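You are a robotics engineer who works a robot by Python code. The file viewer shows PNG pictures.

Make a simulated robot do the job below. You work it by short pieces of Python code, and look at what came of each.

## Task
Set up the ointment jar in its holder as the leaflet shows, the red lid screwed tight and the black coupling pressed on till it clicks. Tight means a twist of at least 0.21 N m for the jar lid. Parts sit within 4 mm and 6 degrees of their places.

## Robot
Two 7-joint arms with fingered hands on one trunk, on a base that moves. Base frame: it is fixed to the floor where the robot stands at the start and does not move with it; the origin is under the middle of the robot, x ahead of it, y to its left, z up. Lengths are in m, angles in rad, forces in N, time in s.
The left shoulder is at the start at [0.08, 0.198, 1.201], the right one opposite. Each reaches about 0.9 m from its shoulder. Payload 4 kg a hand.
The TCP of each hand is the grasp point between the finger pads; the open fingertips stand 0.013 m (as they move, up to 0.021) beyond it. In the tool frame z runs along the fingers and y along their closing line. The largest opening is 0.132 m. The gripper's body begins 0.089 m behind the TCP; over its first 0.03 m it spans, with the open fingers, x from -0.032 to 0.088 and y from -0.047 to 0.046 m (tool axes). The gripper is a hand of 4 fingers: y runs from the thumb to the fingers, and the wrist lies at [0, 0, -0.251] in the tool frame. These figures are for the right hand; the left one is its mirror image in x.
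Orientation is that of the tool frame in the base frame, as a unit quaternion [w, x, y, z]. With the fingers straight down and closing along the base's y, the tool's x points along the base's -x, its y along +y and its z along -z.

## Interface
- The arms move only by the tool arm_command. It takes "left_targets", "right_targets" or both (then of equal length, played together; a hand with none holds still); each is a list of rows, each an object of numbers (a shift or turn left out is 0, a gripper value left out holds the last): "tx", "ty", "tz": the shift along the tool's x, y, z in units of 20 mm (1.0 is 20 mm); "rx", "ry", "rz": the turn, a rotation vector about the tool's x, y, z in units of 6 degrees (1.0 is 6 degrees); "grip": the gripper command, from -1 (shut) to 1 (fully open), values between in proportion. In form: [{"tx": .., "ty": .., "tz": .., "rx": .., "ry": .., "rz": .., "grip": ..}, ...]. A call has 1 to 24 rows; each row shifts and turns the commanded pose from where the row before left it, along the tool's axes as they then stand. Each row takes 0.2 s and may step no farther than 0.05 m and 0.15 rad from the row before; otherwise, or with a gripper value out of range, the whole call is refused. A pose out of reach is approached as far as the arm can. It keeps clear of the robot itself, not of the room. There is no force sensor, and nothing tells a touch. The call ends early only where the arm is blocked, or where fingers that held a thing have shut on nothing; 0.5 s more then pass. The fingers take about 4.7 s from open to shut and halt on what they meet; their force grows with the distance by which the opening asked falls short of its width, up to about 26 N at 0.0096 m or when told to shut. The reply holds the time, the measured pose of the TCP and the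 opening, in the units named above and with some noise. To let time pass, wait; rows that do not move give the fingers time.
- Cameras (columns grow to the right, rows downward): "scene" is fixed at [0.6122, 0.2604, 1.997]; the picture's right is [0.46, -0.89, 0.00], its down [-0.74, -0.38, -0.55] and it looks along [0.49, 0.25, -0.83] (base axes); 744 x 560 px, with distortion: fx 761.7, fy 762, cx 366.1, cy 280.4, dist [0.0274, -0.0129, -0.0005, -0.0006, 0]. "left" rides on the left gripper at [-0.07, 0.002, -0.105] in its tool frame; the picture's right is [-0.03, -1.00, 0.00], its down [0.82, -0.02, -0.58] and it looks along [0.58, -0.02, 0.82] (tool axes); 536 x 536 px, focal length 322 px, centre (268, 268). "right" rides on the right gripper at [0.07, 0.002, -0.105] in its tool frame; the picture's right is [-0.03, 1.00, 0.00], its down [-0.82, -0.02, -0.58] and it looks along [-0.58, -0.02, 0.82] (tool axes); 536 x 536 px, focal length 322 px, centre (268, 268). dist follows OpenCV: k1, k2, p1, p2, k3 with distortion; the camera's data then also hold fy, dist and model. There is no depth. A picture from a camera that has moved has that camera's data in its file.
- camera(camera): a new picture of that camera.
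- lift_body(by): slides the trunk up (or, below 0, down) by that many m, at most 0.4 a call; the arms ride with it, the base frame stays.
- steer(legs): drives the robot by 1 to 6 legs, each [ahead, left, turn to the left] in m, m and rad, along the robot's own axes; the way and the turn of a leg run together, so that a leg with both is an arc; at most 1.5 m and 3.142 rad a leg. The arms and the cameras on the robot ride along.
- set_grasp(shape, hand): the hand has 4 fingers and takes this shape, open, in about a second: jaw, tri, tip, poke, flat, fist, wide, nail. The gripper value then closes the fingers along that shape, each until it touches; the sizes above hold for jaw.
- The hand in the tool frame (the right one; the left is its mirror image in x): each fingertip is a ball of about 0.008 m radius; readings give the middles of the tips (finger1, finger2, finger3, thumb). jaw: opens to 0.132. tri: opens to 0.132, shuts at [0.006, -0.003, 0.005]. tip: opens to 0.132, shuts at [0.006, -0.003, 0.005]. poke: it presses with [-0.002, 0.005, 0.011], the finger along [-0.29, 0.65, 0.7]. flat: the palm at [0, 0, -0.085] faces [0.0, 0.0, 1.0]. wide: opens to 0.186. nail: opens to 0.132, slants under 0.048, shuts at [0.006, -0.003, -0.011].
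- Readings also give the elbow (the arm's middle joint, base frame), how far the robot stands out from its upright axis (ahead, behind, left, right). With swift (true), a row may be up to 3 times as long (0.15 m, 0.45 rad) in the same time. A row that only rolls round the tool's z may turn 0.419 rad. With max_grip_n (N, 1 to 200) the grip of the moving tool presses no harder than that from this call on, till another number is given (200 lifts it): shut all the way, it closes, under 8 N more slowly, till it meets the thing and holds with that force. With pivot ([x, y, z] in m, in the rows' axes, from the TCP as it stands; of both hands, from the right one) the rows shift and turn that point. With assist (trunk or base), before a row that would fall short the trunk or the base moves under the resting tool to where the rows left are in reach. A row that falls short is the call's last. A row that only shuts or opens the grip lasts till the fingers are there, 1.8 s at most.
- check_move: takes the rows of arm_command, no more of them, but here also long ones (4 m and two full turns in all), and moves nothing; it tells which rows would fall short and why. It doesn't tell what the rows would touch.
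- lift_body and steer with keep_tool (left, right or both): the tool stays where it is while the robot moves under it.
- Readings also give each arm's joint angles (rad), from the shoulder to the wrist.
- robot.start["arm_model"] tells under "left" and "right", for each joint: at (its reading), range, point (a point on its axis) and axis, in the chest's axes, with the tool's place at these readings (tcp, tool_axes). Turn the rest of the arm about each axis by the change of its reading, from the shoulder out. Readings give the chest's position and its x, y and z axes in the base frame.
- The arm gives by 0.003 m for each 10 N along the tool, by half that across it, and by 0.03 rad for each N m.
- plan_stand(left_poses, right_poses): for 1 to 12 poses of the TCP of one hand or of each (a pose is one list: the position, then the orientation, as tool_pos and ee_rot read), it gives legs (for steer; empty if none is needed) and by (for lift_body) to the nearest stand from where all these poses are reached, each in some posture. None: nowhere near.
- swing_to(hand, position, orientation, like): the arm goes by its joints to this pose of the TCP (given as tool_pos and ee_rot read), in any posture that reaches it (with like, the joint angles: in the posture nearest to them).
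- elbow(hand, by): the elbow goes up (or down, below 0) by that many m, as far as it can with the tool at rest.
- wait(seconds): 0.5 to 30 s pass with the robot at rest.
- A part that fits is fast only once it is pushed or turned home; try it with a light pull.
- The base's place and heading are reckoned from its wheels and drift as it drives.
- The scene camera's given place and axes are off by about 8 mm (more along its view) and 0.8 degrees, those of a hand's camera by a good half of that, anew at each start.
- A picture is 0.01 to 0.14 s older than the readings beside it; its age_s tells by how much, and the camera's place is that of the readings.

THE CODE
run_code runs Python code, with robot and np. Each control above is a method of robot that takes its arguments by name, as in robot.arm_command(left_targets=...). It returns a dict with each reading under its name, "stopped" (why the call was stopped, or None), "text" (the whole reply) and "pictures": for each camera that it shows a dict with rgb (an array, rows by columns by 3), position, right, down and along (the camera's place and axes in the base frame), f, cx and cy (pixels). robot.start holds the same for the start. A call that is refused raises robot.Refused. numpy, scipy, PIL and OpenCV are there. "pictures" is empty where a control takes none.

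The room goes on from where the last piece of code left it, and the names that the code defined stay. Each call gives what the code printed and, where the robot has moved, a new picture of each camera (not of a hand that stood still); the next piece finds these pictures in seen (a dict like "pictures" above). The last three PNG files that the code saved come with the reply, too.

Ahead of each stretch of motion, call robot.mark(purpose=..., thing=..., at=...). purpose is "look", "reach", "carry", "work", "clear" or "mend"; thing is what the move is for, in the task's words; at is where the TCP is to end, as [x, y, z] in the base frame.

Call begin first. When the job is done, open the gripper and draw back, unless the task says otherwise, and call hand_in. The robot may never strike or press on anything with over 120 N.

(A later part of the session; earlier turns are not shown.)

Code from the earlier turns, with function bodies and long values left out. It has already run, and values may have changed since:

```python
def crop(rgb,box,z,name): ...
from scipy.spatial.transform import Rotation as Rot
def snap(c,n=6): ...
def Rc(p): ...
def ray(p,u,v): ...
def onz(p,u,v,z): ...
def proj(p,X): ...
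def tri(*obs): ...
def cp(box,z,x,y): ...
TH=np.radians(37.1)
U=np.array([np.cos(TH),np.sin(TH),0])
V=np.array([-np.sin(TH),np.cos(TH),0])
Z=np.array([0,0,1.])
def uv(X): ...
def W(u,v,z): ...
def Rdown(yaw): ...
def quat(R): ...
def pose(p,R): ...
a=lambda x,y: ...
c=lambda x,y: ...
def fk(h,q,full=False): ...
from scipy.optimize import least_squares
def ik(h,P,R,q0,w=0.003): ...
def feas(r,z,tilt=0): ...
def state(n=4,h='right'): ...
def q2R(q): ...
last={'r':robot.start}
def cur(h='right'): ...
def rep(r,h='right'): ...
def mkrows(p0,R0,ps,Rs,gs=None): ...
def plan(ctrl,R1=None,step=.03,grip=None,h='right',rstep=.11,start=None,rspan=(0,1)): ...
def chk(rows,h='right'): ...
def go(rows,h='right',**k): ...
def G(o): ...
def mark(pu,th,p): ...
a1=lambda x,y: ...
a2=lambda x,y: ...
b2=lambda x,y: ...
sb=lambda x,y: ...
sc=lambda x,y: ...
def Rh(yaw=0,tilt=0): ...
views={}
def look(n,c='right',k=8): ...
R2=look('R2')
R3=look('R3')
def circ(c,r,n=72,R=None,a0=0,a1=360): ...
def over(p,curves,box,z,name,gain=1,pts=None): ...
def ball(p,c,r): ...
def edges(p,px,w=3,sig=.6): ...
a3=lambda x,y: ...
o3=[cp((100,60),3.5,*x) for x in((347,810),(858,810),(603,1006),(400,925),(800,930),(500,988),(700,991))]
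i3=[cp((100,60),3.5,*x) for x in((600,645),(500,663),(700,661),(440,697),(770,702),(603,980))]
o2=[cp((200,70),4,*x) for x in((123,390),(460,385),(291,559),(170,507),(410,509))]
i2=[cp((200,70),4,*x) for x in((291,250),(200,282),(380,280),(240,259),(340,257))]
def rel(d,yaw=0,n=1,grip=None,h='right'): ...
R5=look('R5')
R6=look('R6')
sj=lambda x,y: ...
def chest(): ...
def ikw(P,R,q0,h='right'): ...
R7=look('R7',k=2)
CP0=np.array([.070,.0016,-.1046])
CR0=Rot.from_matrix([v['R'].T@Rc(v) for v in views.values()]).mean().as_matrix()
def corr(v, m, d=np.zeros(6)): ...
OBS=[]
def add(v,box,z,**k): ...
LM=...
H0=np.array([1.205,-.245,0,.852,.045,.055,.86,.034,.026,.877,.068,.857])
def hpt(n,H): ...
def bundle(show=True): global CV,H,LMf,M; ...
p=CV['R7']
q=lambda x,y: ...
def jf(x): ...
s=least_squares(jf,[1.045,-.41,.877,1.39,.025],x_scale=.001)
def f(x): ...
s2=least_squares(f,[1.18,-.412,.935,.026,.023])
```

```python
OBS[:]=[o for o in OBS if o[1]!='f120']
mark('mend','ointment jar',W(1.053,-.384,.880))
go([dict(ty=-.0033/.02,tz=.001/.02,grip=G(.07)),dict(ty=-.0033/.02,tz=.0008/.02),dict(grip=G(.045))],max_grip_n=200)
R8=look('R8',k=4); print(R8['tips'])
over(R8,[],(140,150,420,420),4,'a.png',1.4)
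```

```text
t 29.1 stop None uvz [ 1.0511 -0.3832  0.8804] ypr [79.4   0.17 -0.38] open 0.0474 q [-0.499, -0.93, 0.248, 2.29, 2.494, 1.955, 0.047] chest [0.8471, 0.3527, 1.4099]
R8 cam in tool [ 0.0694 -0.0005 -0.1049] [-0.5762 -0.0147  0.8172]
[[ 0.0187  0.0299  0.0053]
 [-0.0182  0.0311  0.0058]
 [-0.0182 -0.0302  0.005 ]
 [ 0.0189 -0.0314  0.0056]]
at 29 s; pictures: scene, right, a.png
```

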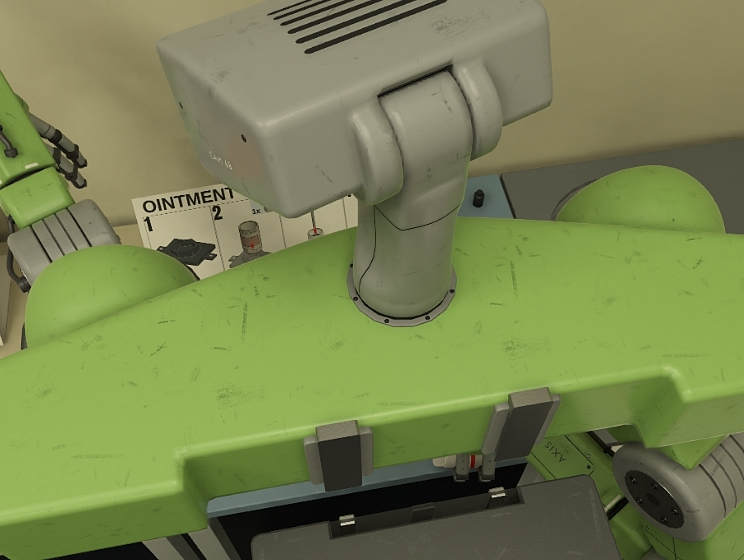

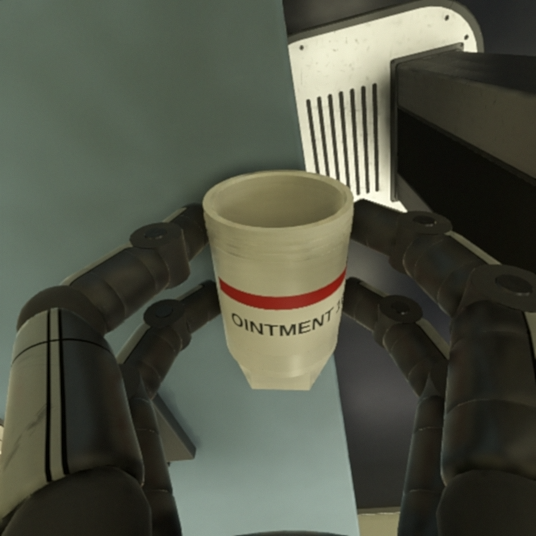

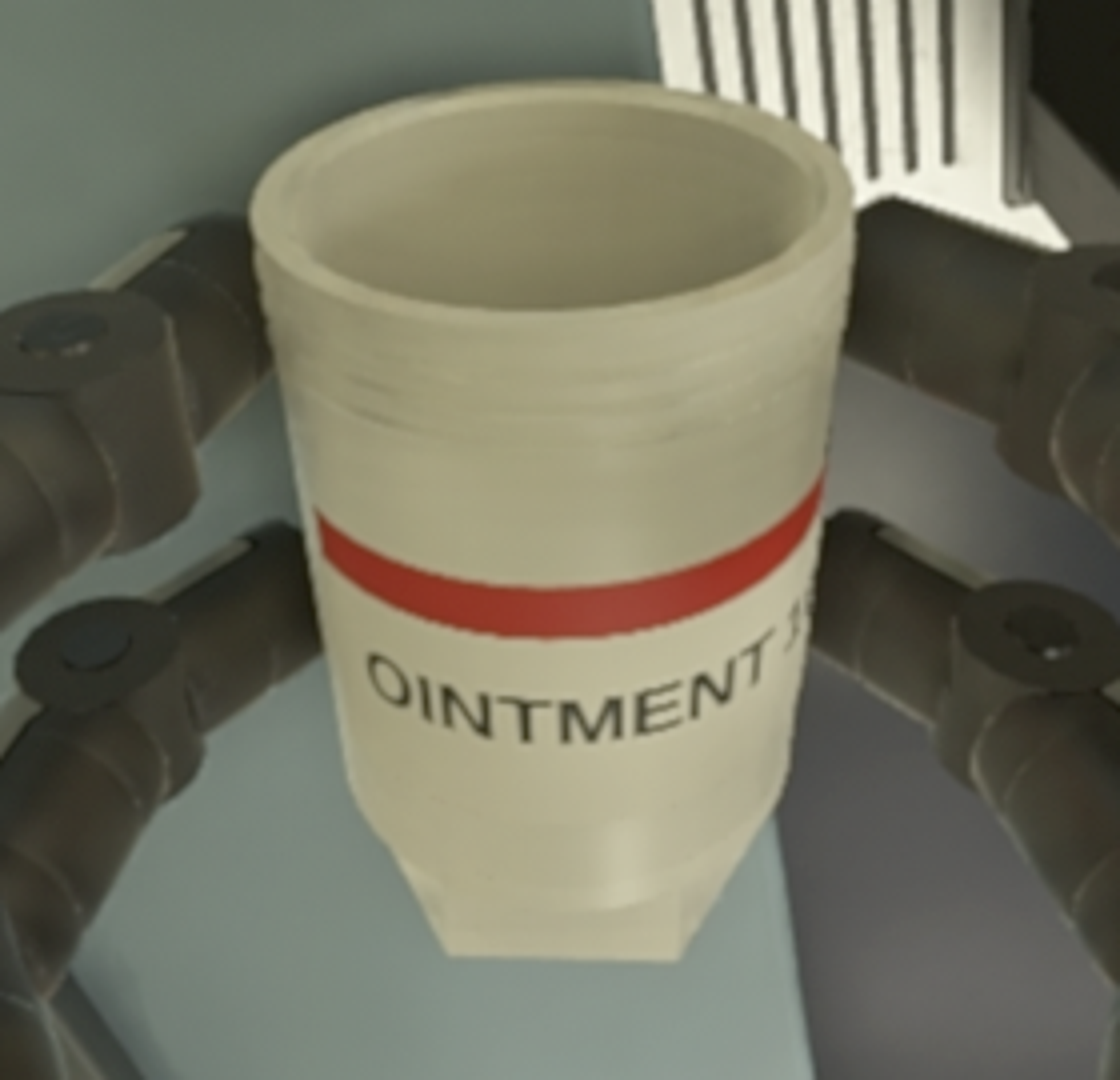

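```python
go([dict(grip=G(.0405))])
R9=look('R9',k=4); print(R9['tips'])
over(R9,[],(140,150,420,420),4,'a.png',1.4)
```

```text
t 29.8 stop None uvz [ 1.0511 -0.3832  0.8804] ypr [79.4   0.17 -0.38] open 0.0467 q [-0.499, -0.93, 0.248, 2.29, 2.494, 1.955, 0.047] chest [0.8471, 0.3527, 1.4099]
R9 cam in tool [ 0.0693 -0.0004 -0.1049] [-0.5762 -0.0147  0.8172]
[[ 0.0187  0.0299  0.0053]
 [-0.0182  0.0311  0.0058]
 [-0.0182 -0.0302  0.005 ]
 [ 0.0189 -0.0314  0.0056]]
at 30 s; pictures: scene, a.png
```

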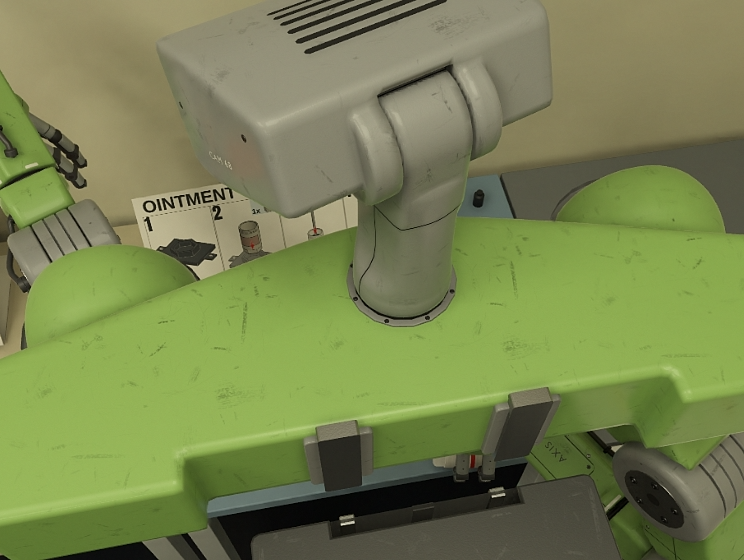

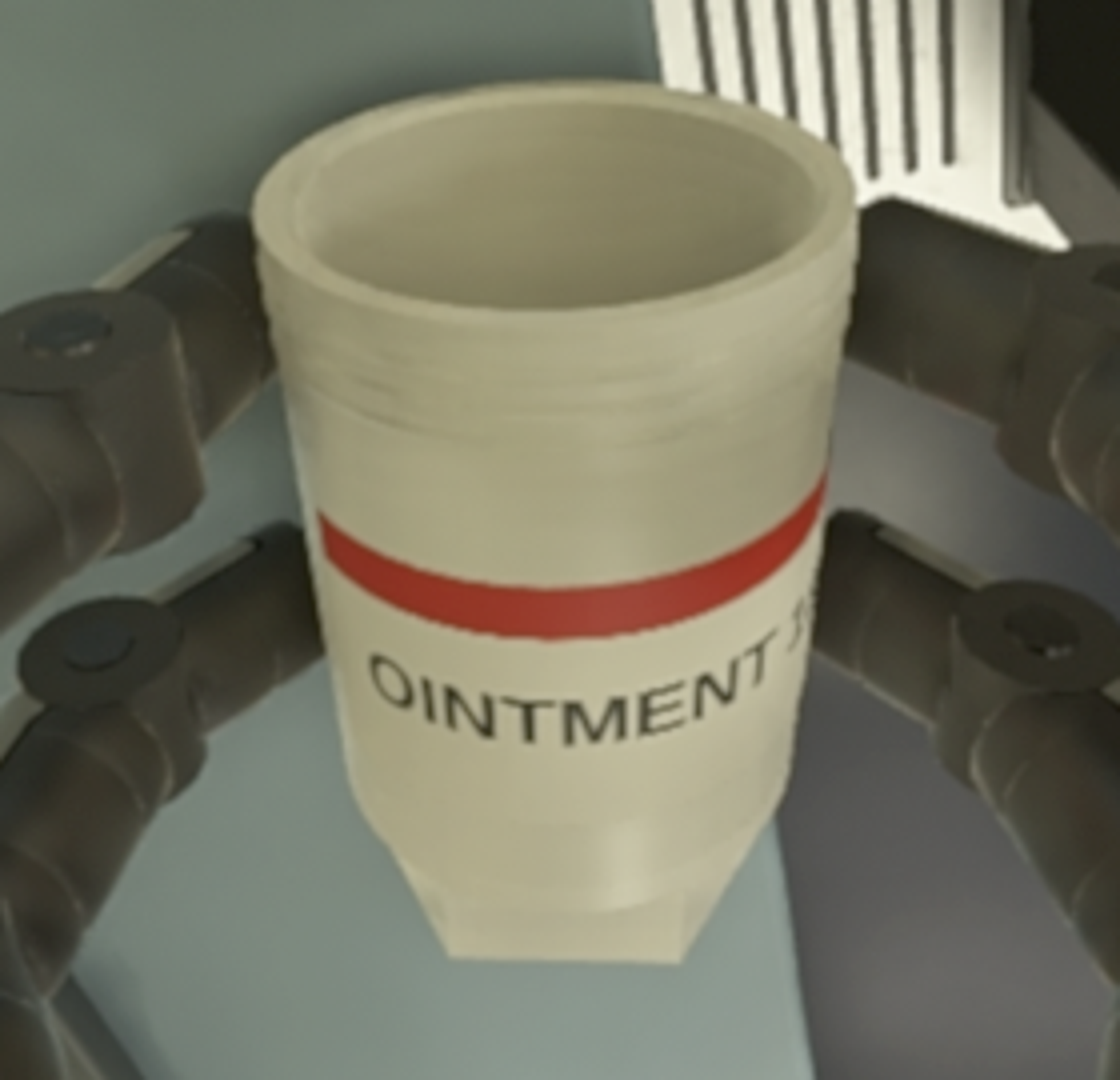

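```python
p,R=cur(); tg=W(1.13,-.37,.905); mark('carry','ointment jar',W(1.2075,-.2465,.914))
go(plan([p+Z*.02,tg],R,step=.022))
R10=look('R10',k=6); print(R10['tips'])
def cv(n): return CV[n] if n in CV else corr(views[n],M)
over(R10,[],(140,150,420,420),4,'a.png',1.4)
```

```text
t 31.7 stop None uvz [ 1.1303 -0.3707  0.9049] ypr [79.4   0.17 -0.38] open 0.0469 q [-0.346, -0.763, 0.443, 2.135, 2.307, 2.278, -0.295] chest [0.8475, 0.3534, 1.4099]
R10 cam in tool [ 0.0692  0.0017 -0.1058] [-0.5773 -0.0155  0.8164]
[[ 0.0187  0.0299  0.0053]
 [-0.0182  0.0311  0.0058]
 [-0.0182 -0.0302  0.005 ]
 [ 0.0189 -0.0314  0.0056]]
at 32 s; pictures: scene, right, a.png
```

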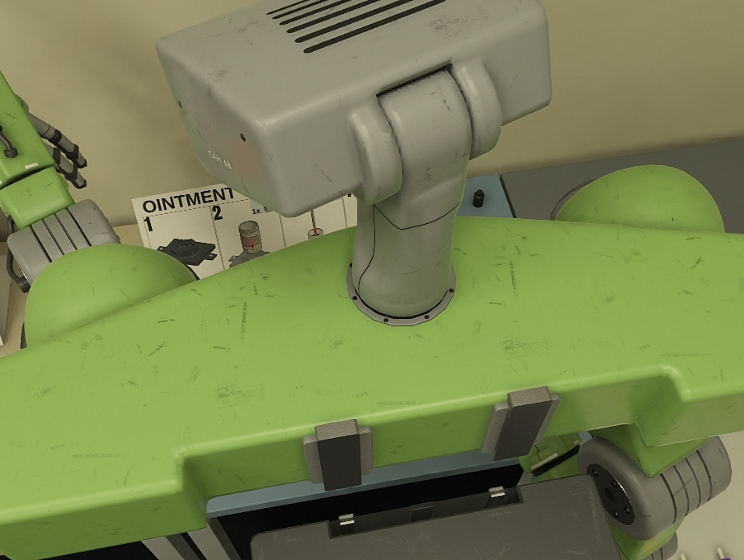

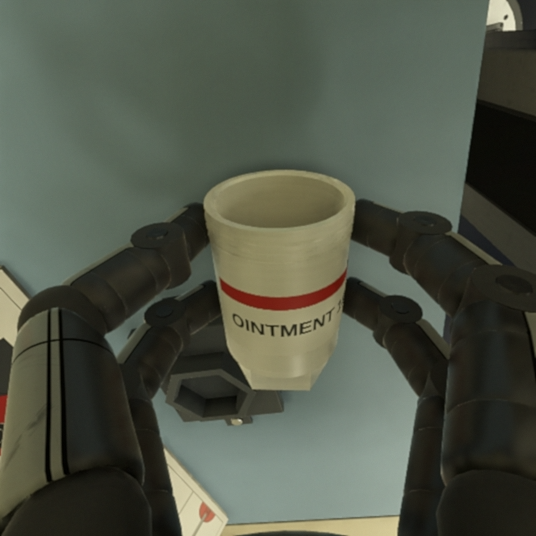

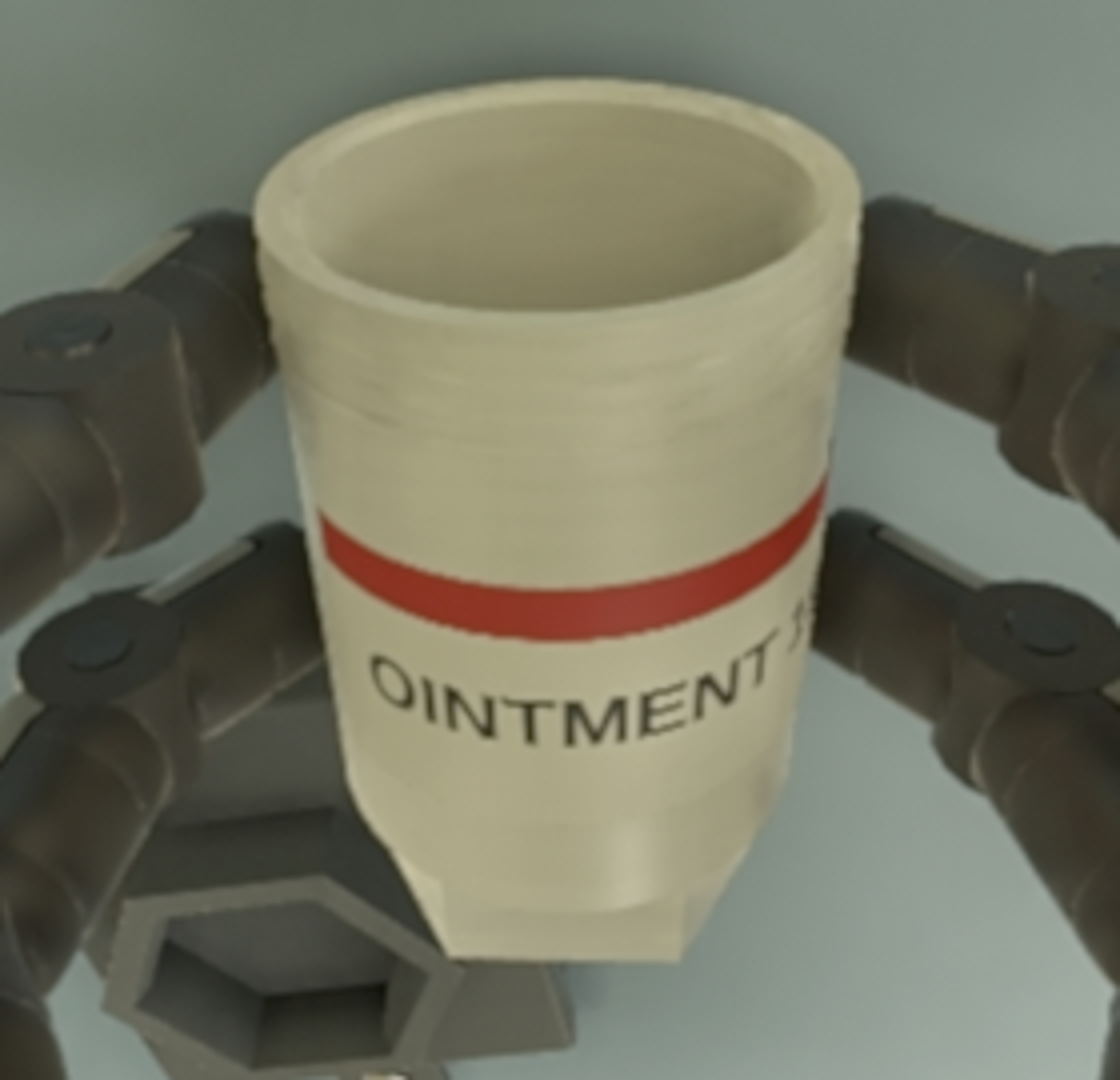

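```python
add('R10',(140,150),4,o240=(328,874),o300=(125,901),o0=(100,1006),o180=(466,966),i240=(316,901),i300=(163,921),i0=(133,1004),i180=(431,974),i120=(386,1063),i60=(250,1067),b240=(334,806),pnl=(574,1046))
bundle()
def toolcam(n):
    p=dict(views[n]); Rk=Rot.from_rotvec(M[3:6]).as_matrix()@CR0; p.update(position=CP0+M[:3],right=Rk[:,0],down=Rk[:,1],along=Rk[:,2],f=p['f']*(1+M[6])); return p
p=toolcam('R10'); q=lambda x,y:cp((140,150),4,x,y)
def jm(x): # jar frame: z to the mouth, x = normal of the hex face toward the wrist
    return x[:3],Rot.from_rotvec(x[3:6]).as_matrix()@np.array([[0,0,-1],[0,1,0],[1,0,0.]]).T
def jf(x):
    c,R=jm(x); a=R[:,2]; r=x[6]; res=[]
    for xy in((283,400),(314,570),(345,750),(840,400),(816,590),(794,750)):
        o,d=ray(p,*q(*xy)); n=np.cross(d,a); res.append(abs((c-o)@n)/np.linalg.norm(n)-r)
    for xy in((253,215),(861,197),(570,76),(400,102),(740,96)):
        o,d=ray(p,*q(*xy)); X=o+d*((c-o)@a)/(d@a); res.append(.6*(np.linalg.norm(X-c)-r))
    for xy,an in(((450,958),-30),((683,964),30)):
        X=c+R@np.array([x[8]*np.cos(np.radians(an)),x[8]*np.sin(np.radians(an)),-x[7]]); res+=list((proj(p,X)[0]-q(*xy))*.00045)
    return np.r_[res,r-.026,(x[7]-.0845)*.3,(x[8]-.026)*.3]
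s=least_squares(jf,[.028,0,.004,0,0,0,.026,.085,.026],x_scale=.001); print(s.x,np.degrees(s.x[3:6]),s.fun)
c,RJ=jm(s.x); foot=c-RJ[:,2]*s.x[7]; print(foot); JX=s.x.copy()
RW=Rot.from_euler('z',TH+H[2]+np.radians(150)).as_matrix(); Rf=RW@RJ.T
tg=W(H[0],H[1],H[9]+.012)-Rf@foot; print(uv(tg),uv(Rf[:,2]))
p0,_=cur()
rows=plan([p0+W(.01,.01,.06),tg+W(-.01,-.02,.025),tg],Rf,step=.02,rstep=.125,rspan=(.03,.97)); print(len(rows)); chk(rows)
def trace(rows,h='right',pt=None):
    pp,RR=cur(h); qq=last['r'][h+'_joint angles']; c,A=chest()
    for w in rows:
        pp=pp+RR@np.array([w.get(k,0) for k in('tx','ty','tz')])*.02; RR=RR@Rot.from_rotvec(np.radians(6)*np.array([w.get(k,0) for k in('rx','ry','rz')])).as_matrix()
        qq,e=ikw(pp,RR,qq,h); print(uv(pp).round(3),uv(pp+RR@(np.array([0,0,-.251]) if pt is None else pt)).round(3),qq.round(2),round(e,3))
trace(rows,pt=foot)
```

```text
M [ 0.0053 -0.0038 -0.0001  0.009  -0.0074  0.0025 -0.0007] 
sd [0.001  0.0006 0.0016 0.0025 0.0034 0.0042 0.0029] 
H [ 1.2058 -0.2474  0.0009  0.853   0.0442  0.0542  0.8613  0.0345  0.0277
  0.8764  0.0672  0.8585] 
sd [0.0009 0.0009 0.0046 0.0021 0.0003 0.0003 0.0019 0.0002 0.0002 0.0019
 0.0004 0.002 ]
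{'Leaf': array([ 1.3014, -0.3691,  0.8552]), 'Hole': array([ 1.445 , -0.4865,  0.8785]), 'Coup': array([ 1.5398, -0.528 ,  0.8842]), 'Tip': array([ 1.5513, -0.4286,  0.9757]), 'Dot1': array([ 1.3308, -0.3433,  0.9127]), 'Disc': array([ 1.5513, -0.4285,  0.8576])}
{'R10': array([ 0.0004,  0.0001, -0.0001,  0.0001, -0.0002,  0.0007]), 'R2': array([ 0.0007,  0.0001, -0.0002, -0.0003, -0.0009, -0.0007]), 'R3': array([-0.0002,  0.0001,  0.0001,  0.0002,  0.    ,  0.    ]), 'R5': array([-0.0002,  0.    , -0.0001,  0.0003,  0.0011,  0.0002]), 'R6': array([-0.0005, -0.0004,  0.0002, -0.0006,  0.    , -0.0006]), 'R7': array([-0.0001,  0.0001,  0.0002,  0.0008,  0.0001,  0.0002])}
rms 0.8540244656160074 [(('R5', 'tn'), array([-0.2,  2.6])), (('R10', 'o240'), array([-2.4,  0.7])), (('R10', 'i120'), array([ 1.5, -4.1]))]
[ 0.03   -0.0006  0.001  -0.0522  0.0265 -0.015   0.0263  0.0834  0.026 ] [-2.9904  1.52   -0.8571] [ 0.      0.      0.0002  0.      0.0001  0.0001 -0.0001 -0.0002  0.0001
 -0.0002  0.0002  0.0001  0.     -0.0001  0.0001  0.0003 -0.0003 -0.    ]
[-0.0534  0.0007  0.0031]
[ 1.2042 -0.2467  0.9418] [ 0.8911 -0.453  -0.0261]
21
every row is in reach
right fingertips at the last pose, as now bent (base frame): [[1.12, 0.502, 0.959], [1.119, 0.502, 0.923], [1.108, 0.563, 0.924], [1.109, 0.562, 0.961]]
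[ 1.131 -0.37   0.91 ] [ 1.14  -0.317  0.906] [-0.34 -0.76  0.46  2.13  2.29  2.31 -0.32] 0.0
[ 1.132 -0.369  0.916] [ 1.14  -0.316  0.91 ] [-0.42 -0.77  0.48  2.13  2.22  2.33 -0.3 ] 0.0
[ 1.134 -0.367  0.922] [ 1.139 -0.314  0.914] [-0.53 -0.78  0.51  2.13  2.13  2.36 -0.28] 0.0
[ 1.136 -0.364  0.929] [ 1.139 -0.312  0.918] [-0.64 -0.79  0.55  2.11  2.01  2.41 -0.28] 0.0
[ 1.138 -0.361  0.937] [ 1.14  -0.31   0.921] [-0.75 -0.8   0.61  2.06  1.88  2.48 -0.29] 0.0
[ 1.141 -0.356  0.945] [ 1.141 -0.306  0.925] [-0.87 -0.82  0.68  2.    1.74  2.55 -0.32] 0.0
[ 1.145 -0.35   0.952] [ 1.143 -0.302  0.928] [-0.98 -0.83  0.77  1.91  1.59  2.62 -0.36] 0.0
[ 1.15  -0.343  0.957] [ 1.146 -0.298  0.929] [-1.08 -0.85  0.87  1.79  1.45  2.68 -0.41] 0.0
[ 1.155 -0.335  0.962] [ 1.15  -0.292  0.93 ] [-1.16 -0.85  0.95  1.67  1.32  2.73 -0.45] 0.0
[ 1.16  -0.326  0.965] [ 1.154 -0.287  0.928] [-1.24 -0.84  1.02  1.54  1.21  2.76 -0.5 ] 0.0
[ 1.166 -0.316  0.966] [ 1.159 -0.282  0.926] [-1.3  -0.81  1.05  1.41  1.12  2.77 -0.53] 0.0
[ 1.171 -0.307  0.966] [ 1.164 -0.276  0.923] [-1.35 -0.77  1.07  1.3   1.04  2.78 -0.56] 0.0
[ 1.176 -0.298  0.965] [ 1.17  -0.272  0.919] [-1.39 -0.72  1.06  1.19  0.97  2.77 -0.58] 0.0
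[ 1.181 -0.289  0.964] [ 1.175 -0.267  0.916] [-1.43 -0.67  1.04  1.1   0.92  2.75 -0.59] 0.0
[ 1.186 -0.28   0.962] [ 1.181 -0.263  0.912] [-1.46 -0.62  1.    1.03  0.88  2.71 -0.59] 0.0
[ 1.191 -0.272  0.96 ] [ 1.187 -0.26   0.908] [-1.48 -0.56  0.95  0.96  0.85  2.68 -0.58] 0.0
[ 1.194 -0.265  0.957] [ 1.192 -0.257  0.904] [-1.5  -0.51  0.9   0.9   0.82  2.64 -0.57] 0.0
[ 1.198 -0.259  0.953] [ 1.197 -0.254  0.9  ] [-1.51 -0.47  0.86  0.85  0.8   2.6  -0.55] 0.0
[ 1.201 -0.254  0.949] [ 1.201 -0.252  0.896] [-1.52 -0.43  0.81  0.8   0.79  2.56 -0.54] 0.0
[ 1.203 -0.25   0.945] [ 1.204 -0.25   0.892] [-1.53 -0.4   0.77  0.76  0.77  2.54 -0.52] 0.0
[ 1.204 -0.247  0.942] [ 1.206 -0.247  0.888] [-1.52 -0.37  0.75  0.75  0.79  2.52 -0.5 ] 0.0
at 32 s; pictures: scene
```

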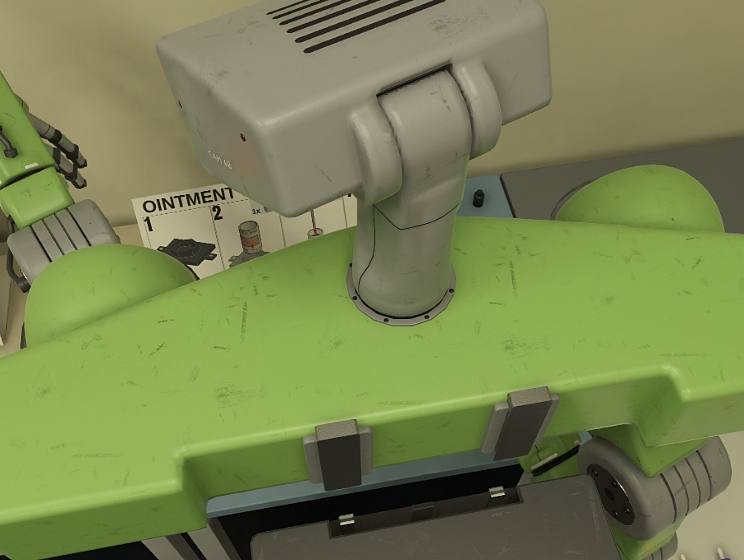

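```python
OBS[:]=[o for o in OBS if o[:2]!=('R10','i120')]
go(rows)
R11=look('R11'); print(R11['tips'])
over(R11,[],(160,300,400,500),5.5,'a.png',1.7)
```

```text
t 36.2 stop None uvz [ 1.2052 -0.2453  0.9407] ypr [125.26  88.33 -28.02] open 0.0469 q [-1.527, -0.37, 0.764, 0.716, 0.796, 2.517, -0.475] chest [0.8472, 0.3546, 1.4143]
R11 cam in tool [ 0.0714  0.001  -0.1033] [-0.5766 -0.0144  0.8169]
[[ 0.0187  0.0299  0.0053]
 [-0.0182  0.0311  0.0058]
 [-0.0182 -0.0302  0.005 ]
 [ 0.0189 -0.0314  0.0056]]
at 36 s; pictures: scene, right, a.png
```

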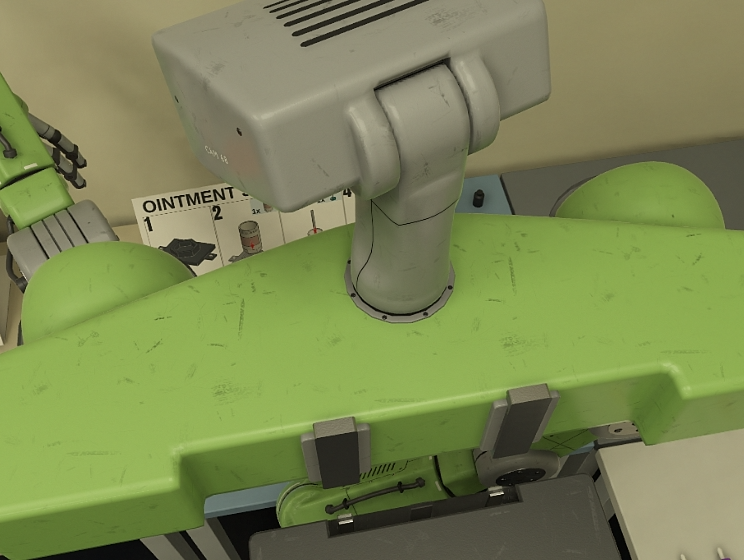

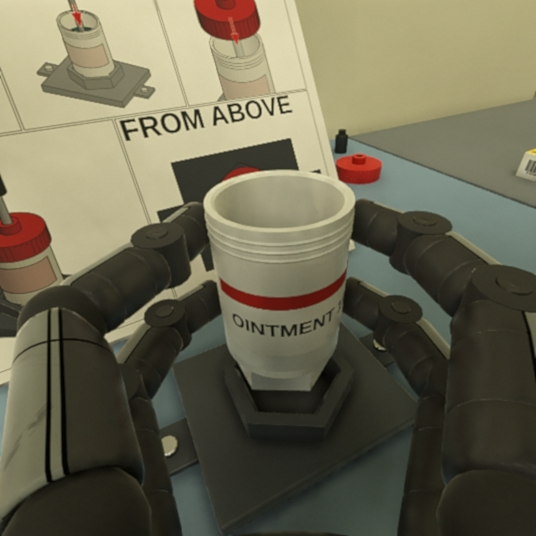

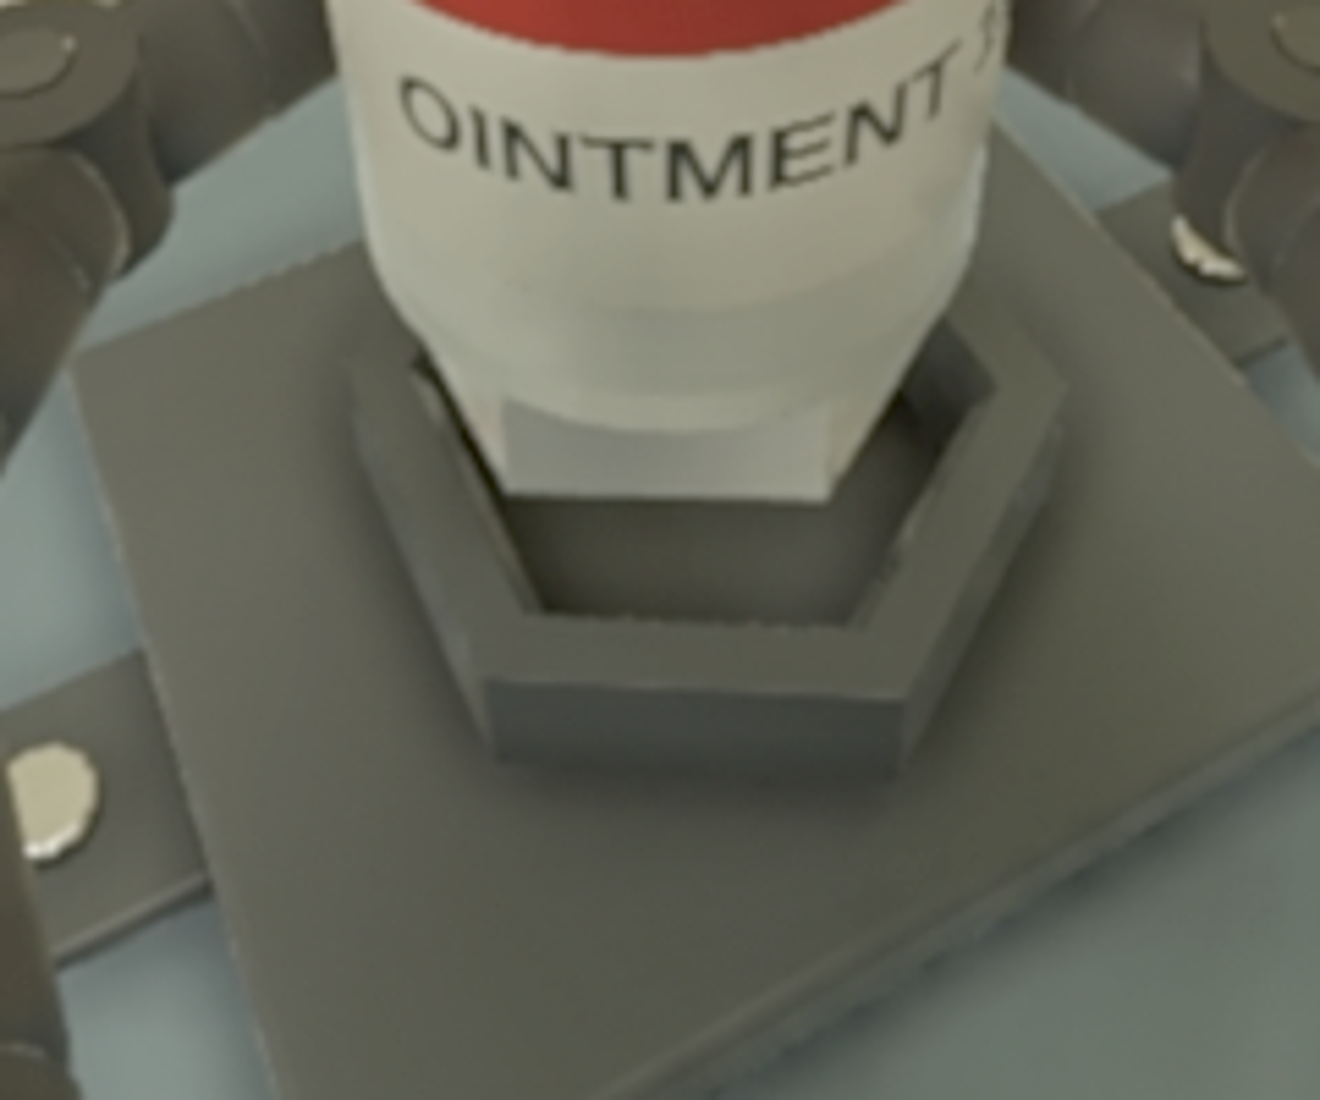

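```python
add('R11',(160,300),5.5,o120=(484,680),o180=(905,699),o240=(1070,386),o60=(345,362),i120=(531,612),i180=(856,628),i240=(997,384),i60=(413,364),b120=(497,760),b180=(897,776),pfl=(70,360),sl=(46,797))
over(R11,[],(310,110,410,200),10,'b.png',1.5)
bundle()
def jarnow(n):
    global p,q,foot,RJ
    p=toolcam('R10'); q=lambda x,y:cp((140,150),4,x,y)
    s=least_squares(jf,JX,x_scale=.001); c,RJ=jm(s.x); foot=c-RJ[:,2]*s.x[7]; print(s.x)
    P=cv(n); F=P['tcp']+P['R']@foot; RR=P['R']@RJ
    print('foot',uv(F),'to holder',uv(W(H[0],H[1],H[6])-F),'axis',uv(RR[:,2]),'yaw',np.degrees(np.arctan2(RR[:,0]@V,RR[:,0]@U)-H[2]))
    return F,RR,s.x
F,RR,x=jarnow('R11')
def poly(P,n=12): return np.vstack([np.linspace(a,b,n) for a,b in zip(P[:-1],P[1:])])
over(cv('R11'),[poly(circ(F,.026,7,RR,30,390)),poly(circ(F+Z*(H[9]-F[2]),.026,7,RR,30,390)),circ(F+RR[:,2]*x[7],x[6])],(160,150,400,460),4,'a.png',1.7)
```

```text
M [ 0.0054 -0.0035  0.0015  0.0095 -0.0095  0.0064 -0.0013] 
sd [0.0009 0.0005 0.0009 0.0021 0.0029 0.0032 0.0028] 
H [ 1.2064 -0.2476 -0.0029  0.852   0.0441  0.0542  0.8602  0.0345  0.0278
  0.8751  0.067   0.8572] 
sd [0.0008 0.0004 0.0034 0.0012 0.0003 0.0003 0.0008 0.0001 0.0001 0.0008
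 0.0003 0.0009]
{'Leaf': array([ 1.3015, -0.3696,  0.8543]), 'Hole': array([ 1.4444, -0.4874,  0.878 ]), 'Coup': array([ 1.5387, -0.5292,  0.8839]), 'Tip': array([ 1.5506, -0.43  ,  0.9752]), 'Dot1': array([ 1.3309, -0.3439,  0.9117]), 'Disc': array([ 1.5506, -0.4298,  0.8574])}
{'R11': array([0.0001, 0.0001, 0.0001, 0.0003, 0.0005, 0.0007]), 'R2': array([ 0.0005,  0.    , -0.0002, -0.0004, -0.0004, -0.0005]), 'R3': array([-0.0003,  0.0002,  0.0001,  0.0002,  0.0001,  0.0002]), 'R5': array([ 0.    ,  0.0001, -0.0001,  0.0004,  0.0006,  0.0001]), 'R6': array([-0.0006, -0.0005,  0.0002, -0.0006,  0.0005, -0.0004]), 'R7': array([-0.0001,  0.0001,  0.0002,  0.0007,  0.0001,  0.0003])}
rms 0.7993613498972908 [(('R5', 'tn'), array([-0.1,  3.7])), (('R10', 'o240'), array([-2.2,  0.6]))]
[ 0.03   -0.0006  0.0024 -0.0517  0.0241 -0.0112  0.0263  0.0834  0.026 ]
foot [ 1.2089 -0.2464  0.888 ] to holder [-0.0025 -0.0012 -0.0278] axis [ 0.0004 -0.0035  1.    ] yaw 150.48902770294575
at 36 s; pictures: b.png, a.png
```

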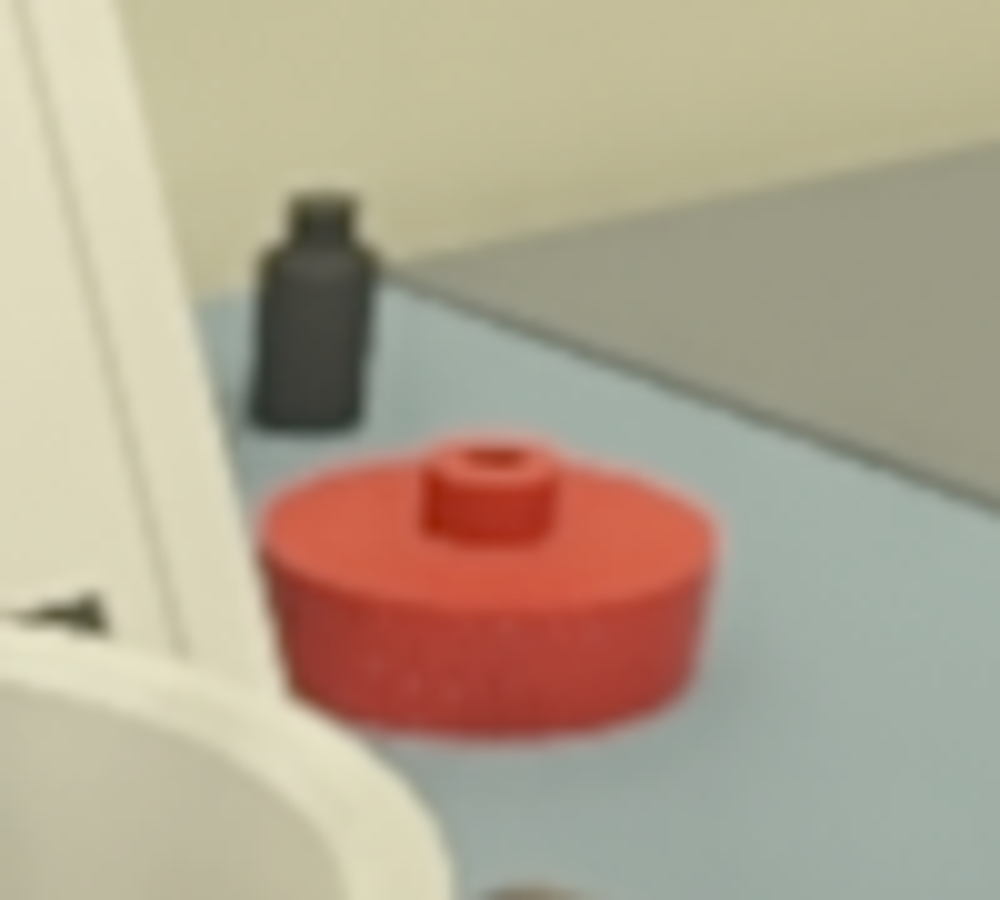

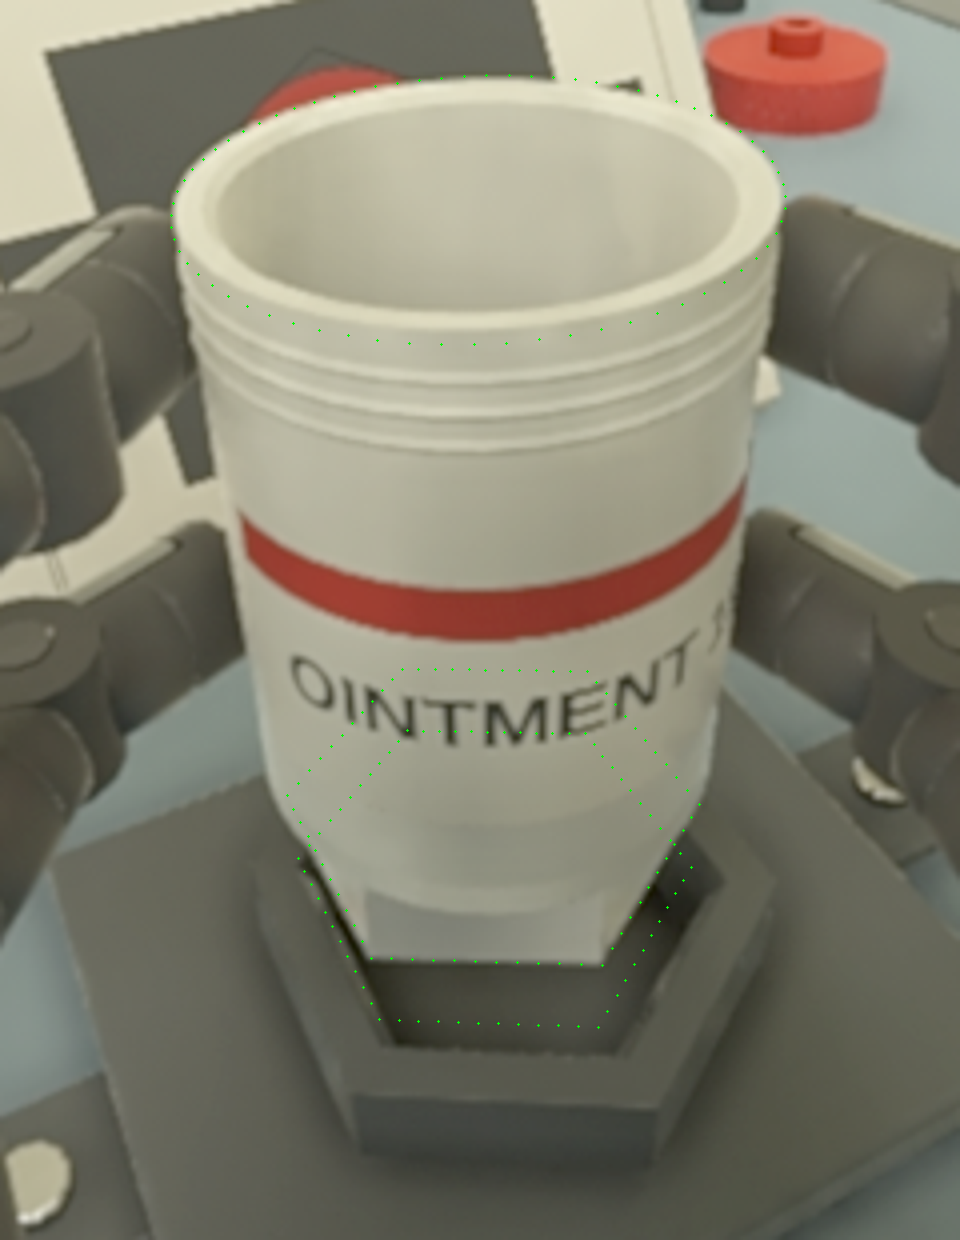

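```python
add('R11',(310,110),10,Hole=(492,459),Coup=(325,201))
OBS[:]=[o for o in OBS if o[1] not in('tn',)]
bundle()
A=[onz(CV['R3'],*cp((100,60),3.5,*xy),H[3]) for xy in((671,351),(501,373))]; print('hex side',np.linalg.norm(A[0]-A[1]))
F,RR,x=jarnow('R11')
d=uv(W(H[0],H[1],H[9]+.0015)-F); d[:2]+=np.array([.89,-.45])*.0004; print(d)
go(rel(d,yaw=-.4,n=3))
R12=look('R12'); F,RR,x=jarnow('R12')
over(R12,[],(160,300,400,500),5.5,'a.png',1.7)
```

```text
M [ 0.0059 -0.0034  0.0012  0.0097 -0.009   0.006  -0.0008] 
sd [0.0007 0.0006 0.0009 0.0021 0.0017 0.0028 0.0028] 
H [ 1.2061 -0.2476 -0.0026  0.8521  0.0441  0.0542  0.8605  0.0345  0.0278
  0.8753  0.067   0.8574] 
sd [0.0008 0.0004 0.0031 0.0012 0.0003 0.0003 0.0008 0.0001 0.0001 0.0008
 0.0003 0.0009]
{'Leaf': array([ 1.3012, -0.3696,  0.8543]), 'Hole': array([ 1.4458, -0.4877,  0.8769]), 'Coup': array([ 1.539 , -0.5294,  0.8835]), 'Tip': array([ 1.5515, -0.43  ,  0.9748]), 'Dot1': array([ 1.3309, -0.3438,  0.9115]), 'Disc': array([ 1.5515, -0.4299,  0.8566])}
{'R11': array([-0.0001, -0.    ,  0.    ,  0.0001, -0.0002,  0.0009]), 'R2': array([ 0.0006,  0.    , -0.0002, -0.0003, -0.0006, -0.0008]), 'R3': array([-0.0002,  0.0001, -0.    ,  0.0001,  0.0005, -0.0001]), 'R5': array([ 0.0001,  0.0002, -0.0001,  0.0005,  0.0007,  0.0001]), 'R6': array([-0.0005, -0.0005,  0.0002, -0.0005,  0.0003, -0.0006]), 'R7': array([-0.0002,  0.0001,  0.0003,  0.0009,  0.0002,  0.0006])}
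rms 0.7524367984613294 []
hex side 0.025768162846389914
[ 0.0304 -0.0005  0.0022 -0.0515  0.0248 -0.0115  0.0263  0.0834  0.026 ]
foot [ 1.2085 -0.2464  0.8884] to holder [-0.0024 -0.0012 -0.0279] axis [-0.0006 -0.0023  1.    ] yaw 150.4961092036423
[-0.0021 -0.0014 -0.0115]
t 37.2 stop None uvz [ 1.2026 -0.2476  0.9289] ypr [124.53  88.15 -28.03] open 0.0469 q [-1.532, -0.328, 0.721, 0.682, 0.812, 2.524, -0.44] chest [0.8472, 0.3545, 1.4143]
R12 cam in tool [ 0.0695  0.0025 -0.1047] [-0.5759 -0.0164  0.8173]
[ 0.0304 -0.0005  0.0022 -0.0515  0.0248 -0.0115  0.0263  0.0834  0.026 ]
foot [ 1.2049 -0.249   0.8756] to holder [ 0.0012  0.0014 -0.0151] axis [ 0.0019 -0.0031  1.    ] yaw 149.86921943398696
at 37 s; pictures: scene, right, a.png
```

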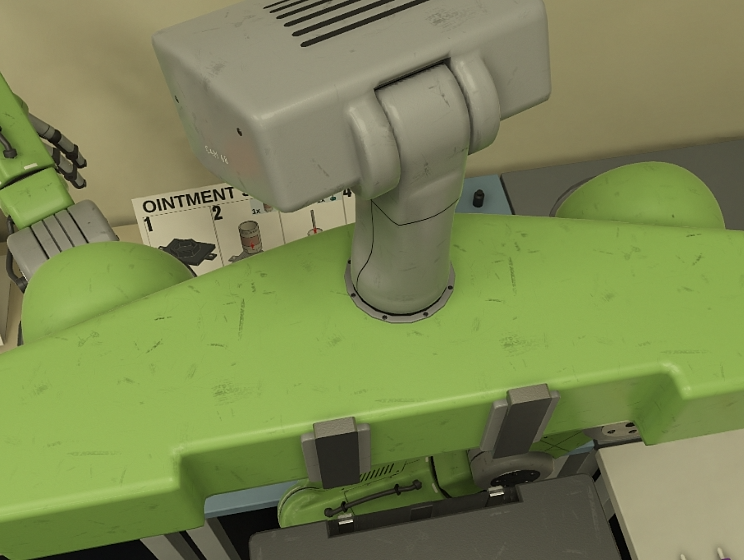

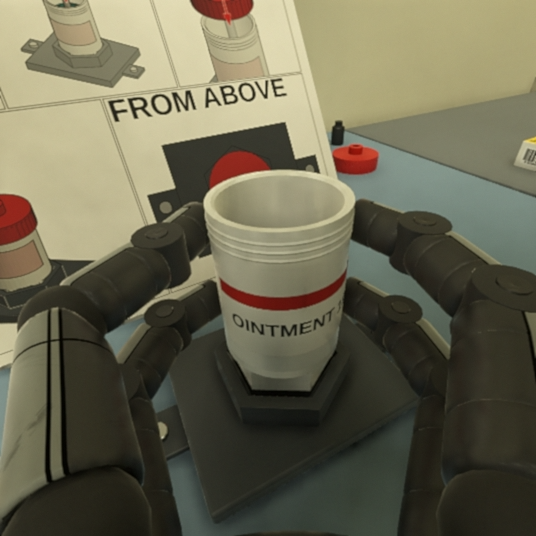

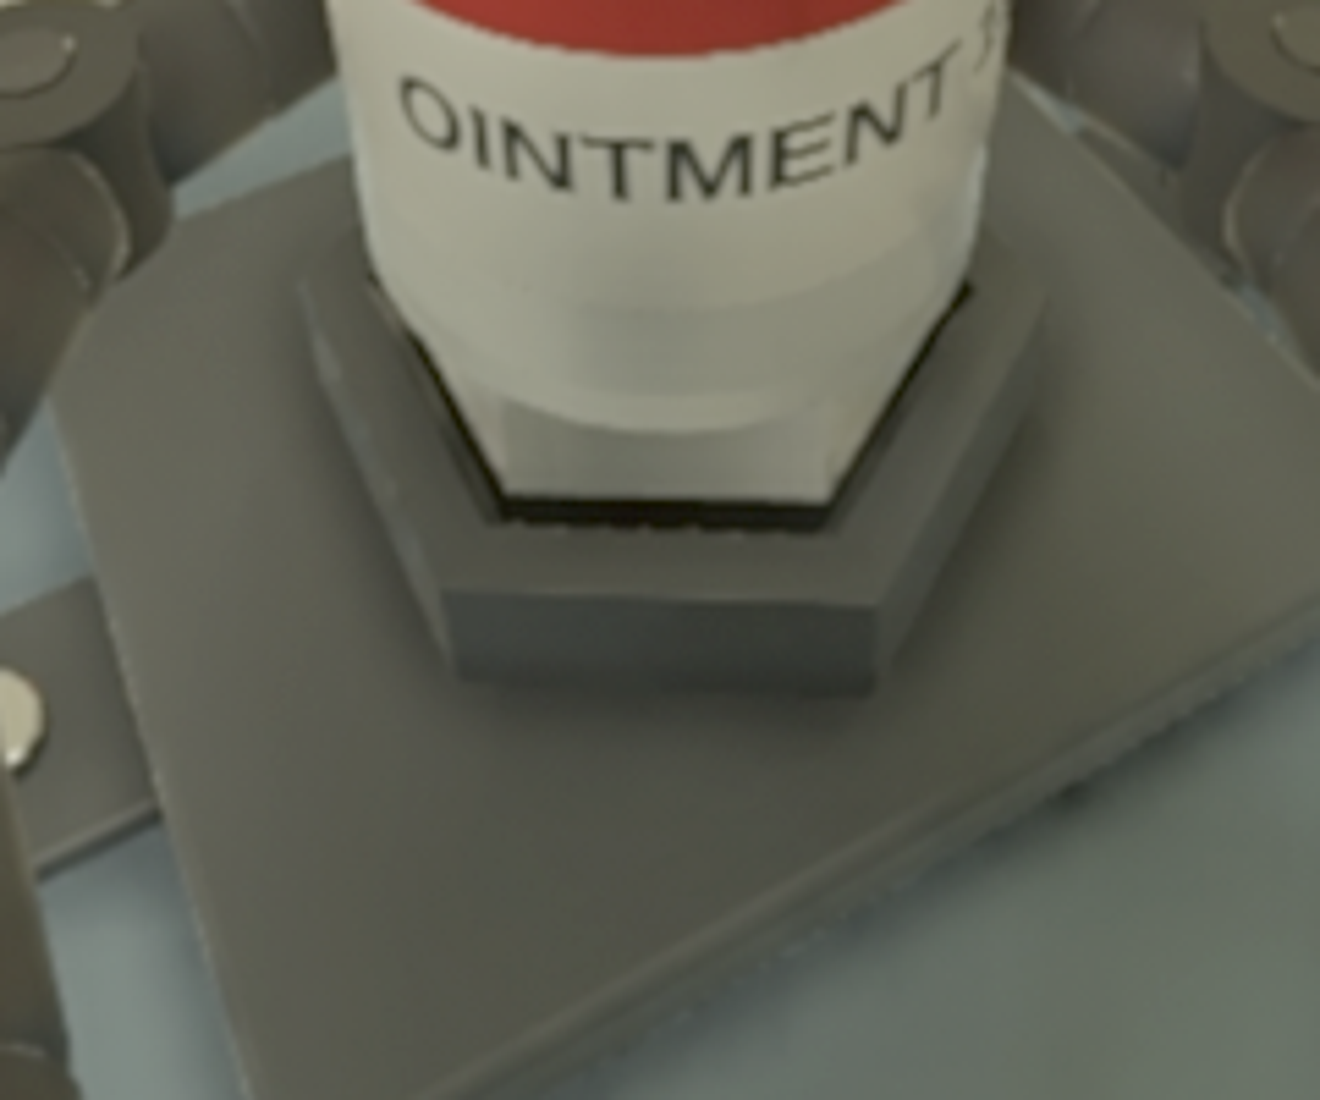

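```python
add('R12',(160,300),5.5,o120=(442,587),o180=(878,604),o240=(1045,292),o60=(300,282),i120=(492,519),i180=(828,531),i240=(972,289),b120=(456,677),b180=(872,692))
bundle(False); F,RR,x=jarnow('R12')
go(rel((0.0001,0.0002,H[6]-F[2]-.0005),n=4))
R13=look('R13')
over(R13,[],(160,160,400,460),4.2,'a.png',1.7)
```

```text
[ 0.0305 -0.0007  0.0026 -0.0516  0.0246 -0.0112  0.0263  0.0834  0.026 ]
foot [ 1.2059 -0.2486  0.8762] to holder [ 0.0003  0.0007 -0.016 ] axis [ 0.0017 -0.0039  1.    ] yaw 149.8776592425872
t 38.5 stop None uvz [ 1.2035 -0.2472  0.9148] ypr [119.99  88.44 -32.89] open 0.0469 q [-1.532, -0.258, 0.644, 0.639, 0.843, 2.503, -0.372] chest [0.847, 0.3543, 1.4144]
R13 cam in tool [ 0.0689  0.0012 -0.1047] [-0.5763 -0.0135  0.8172]
at 38 s; pictures: scene, right, a.png
```

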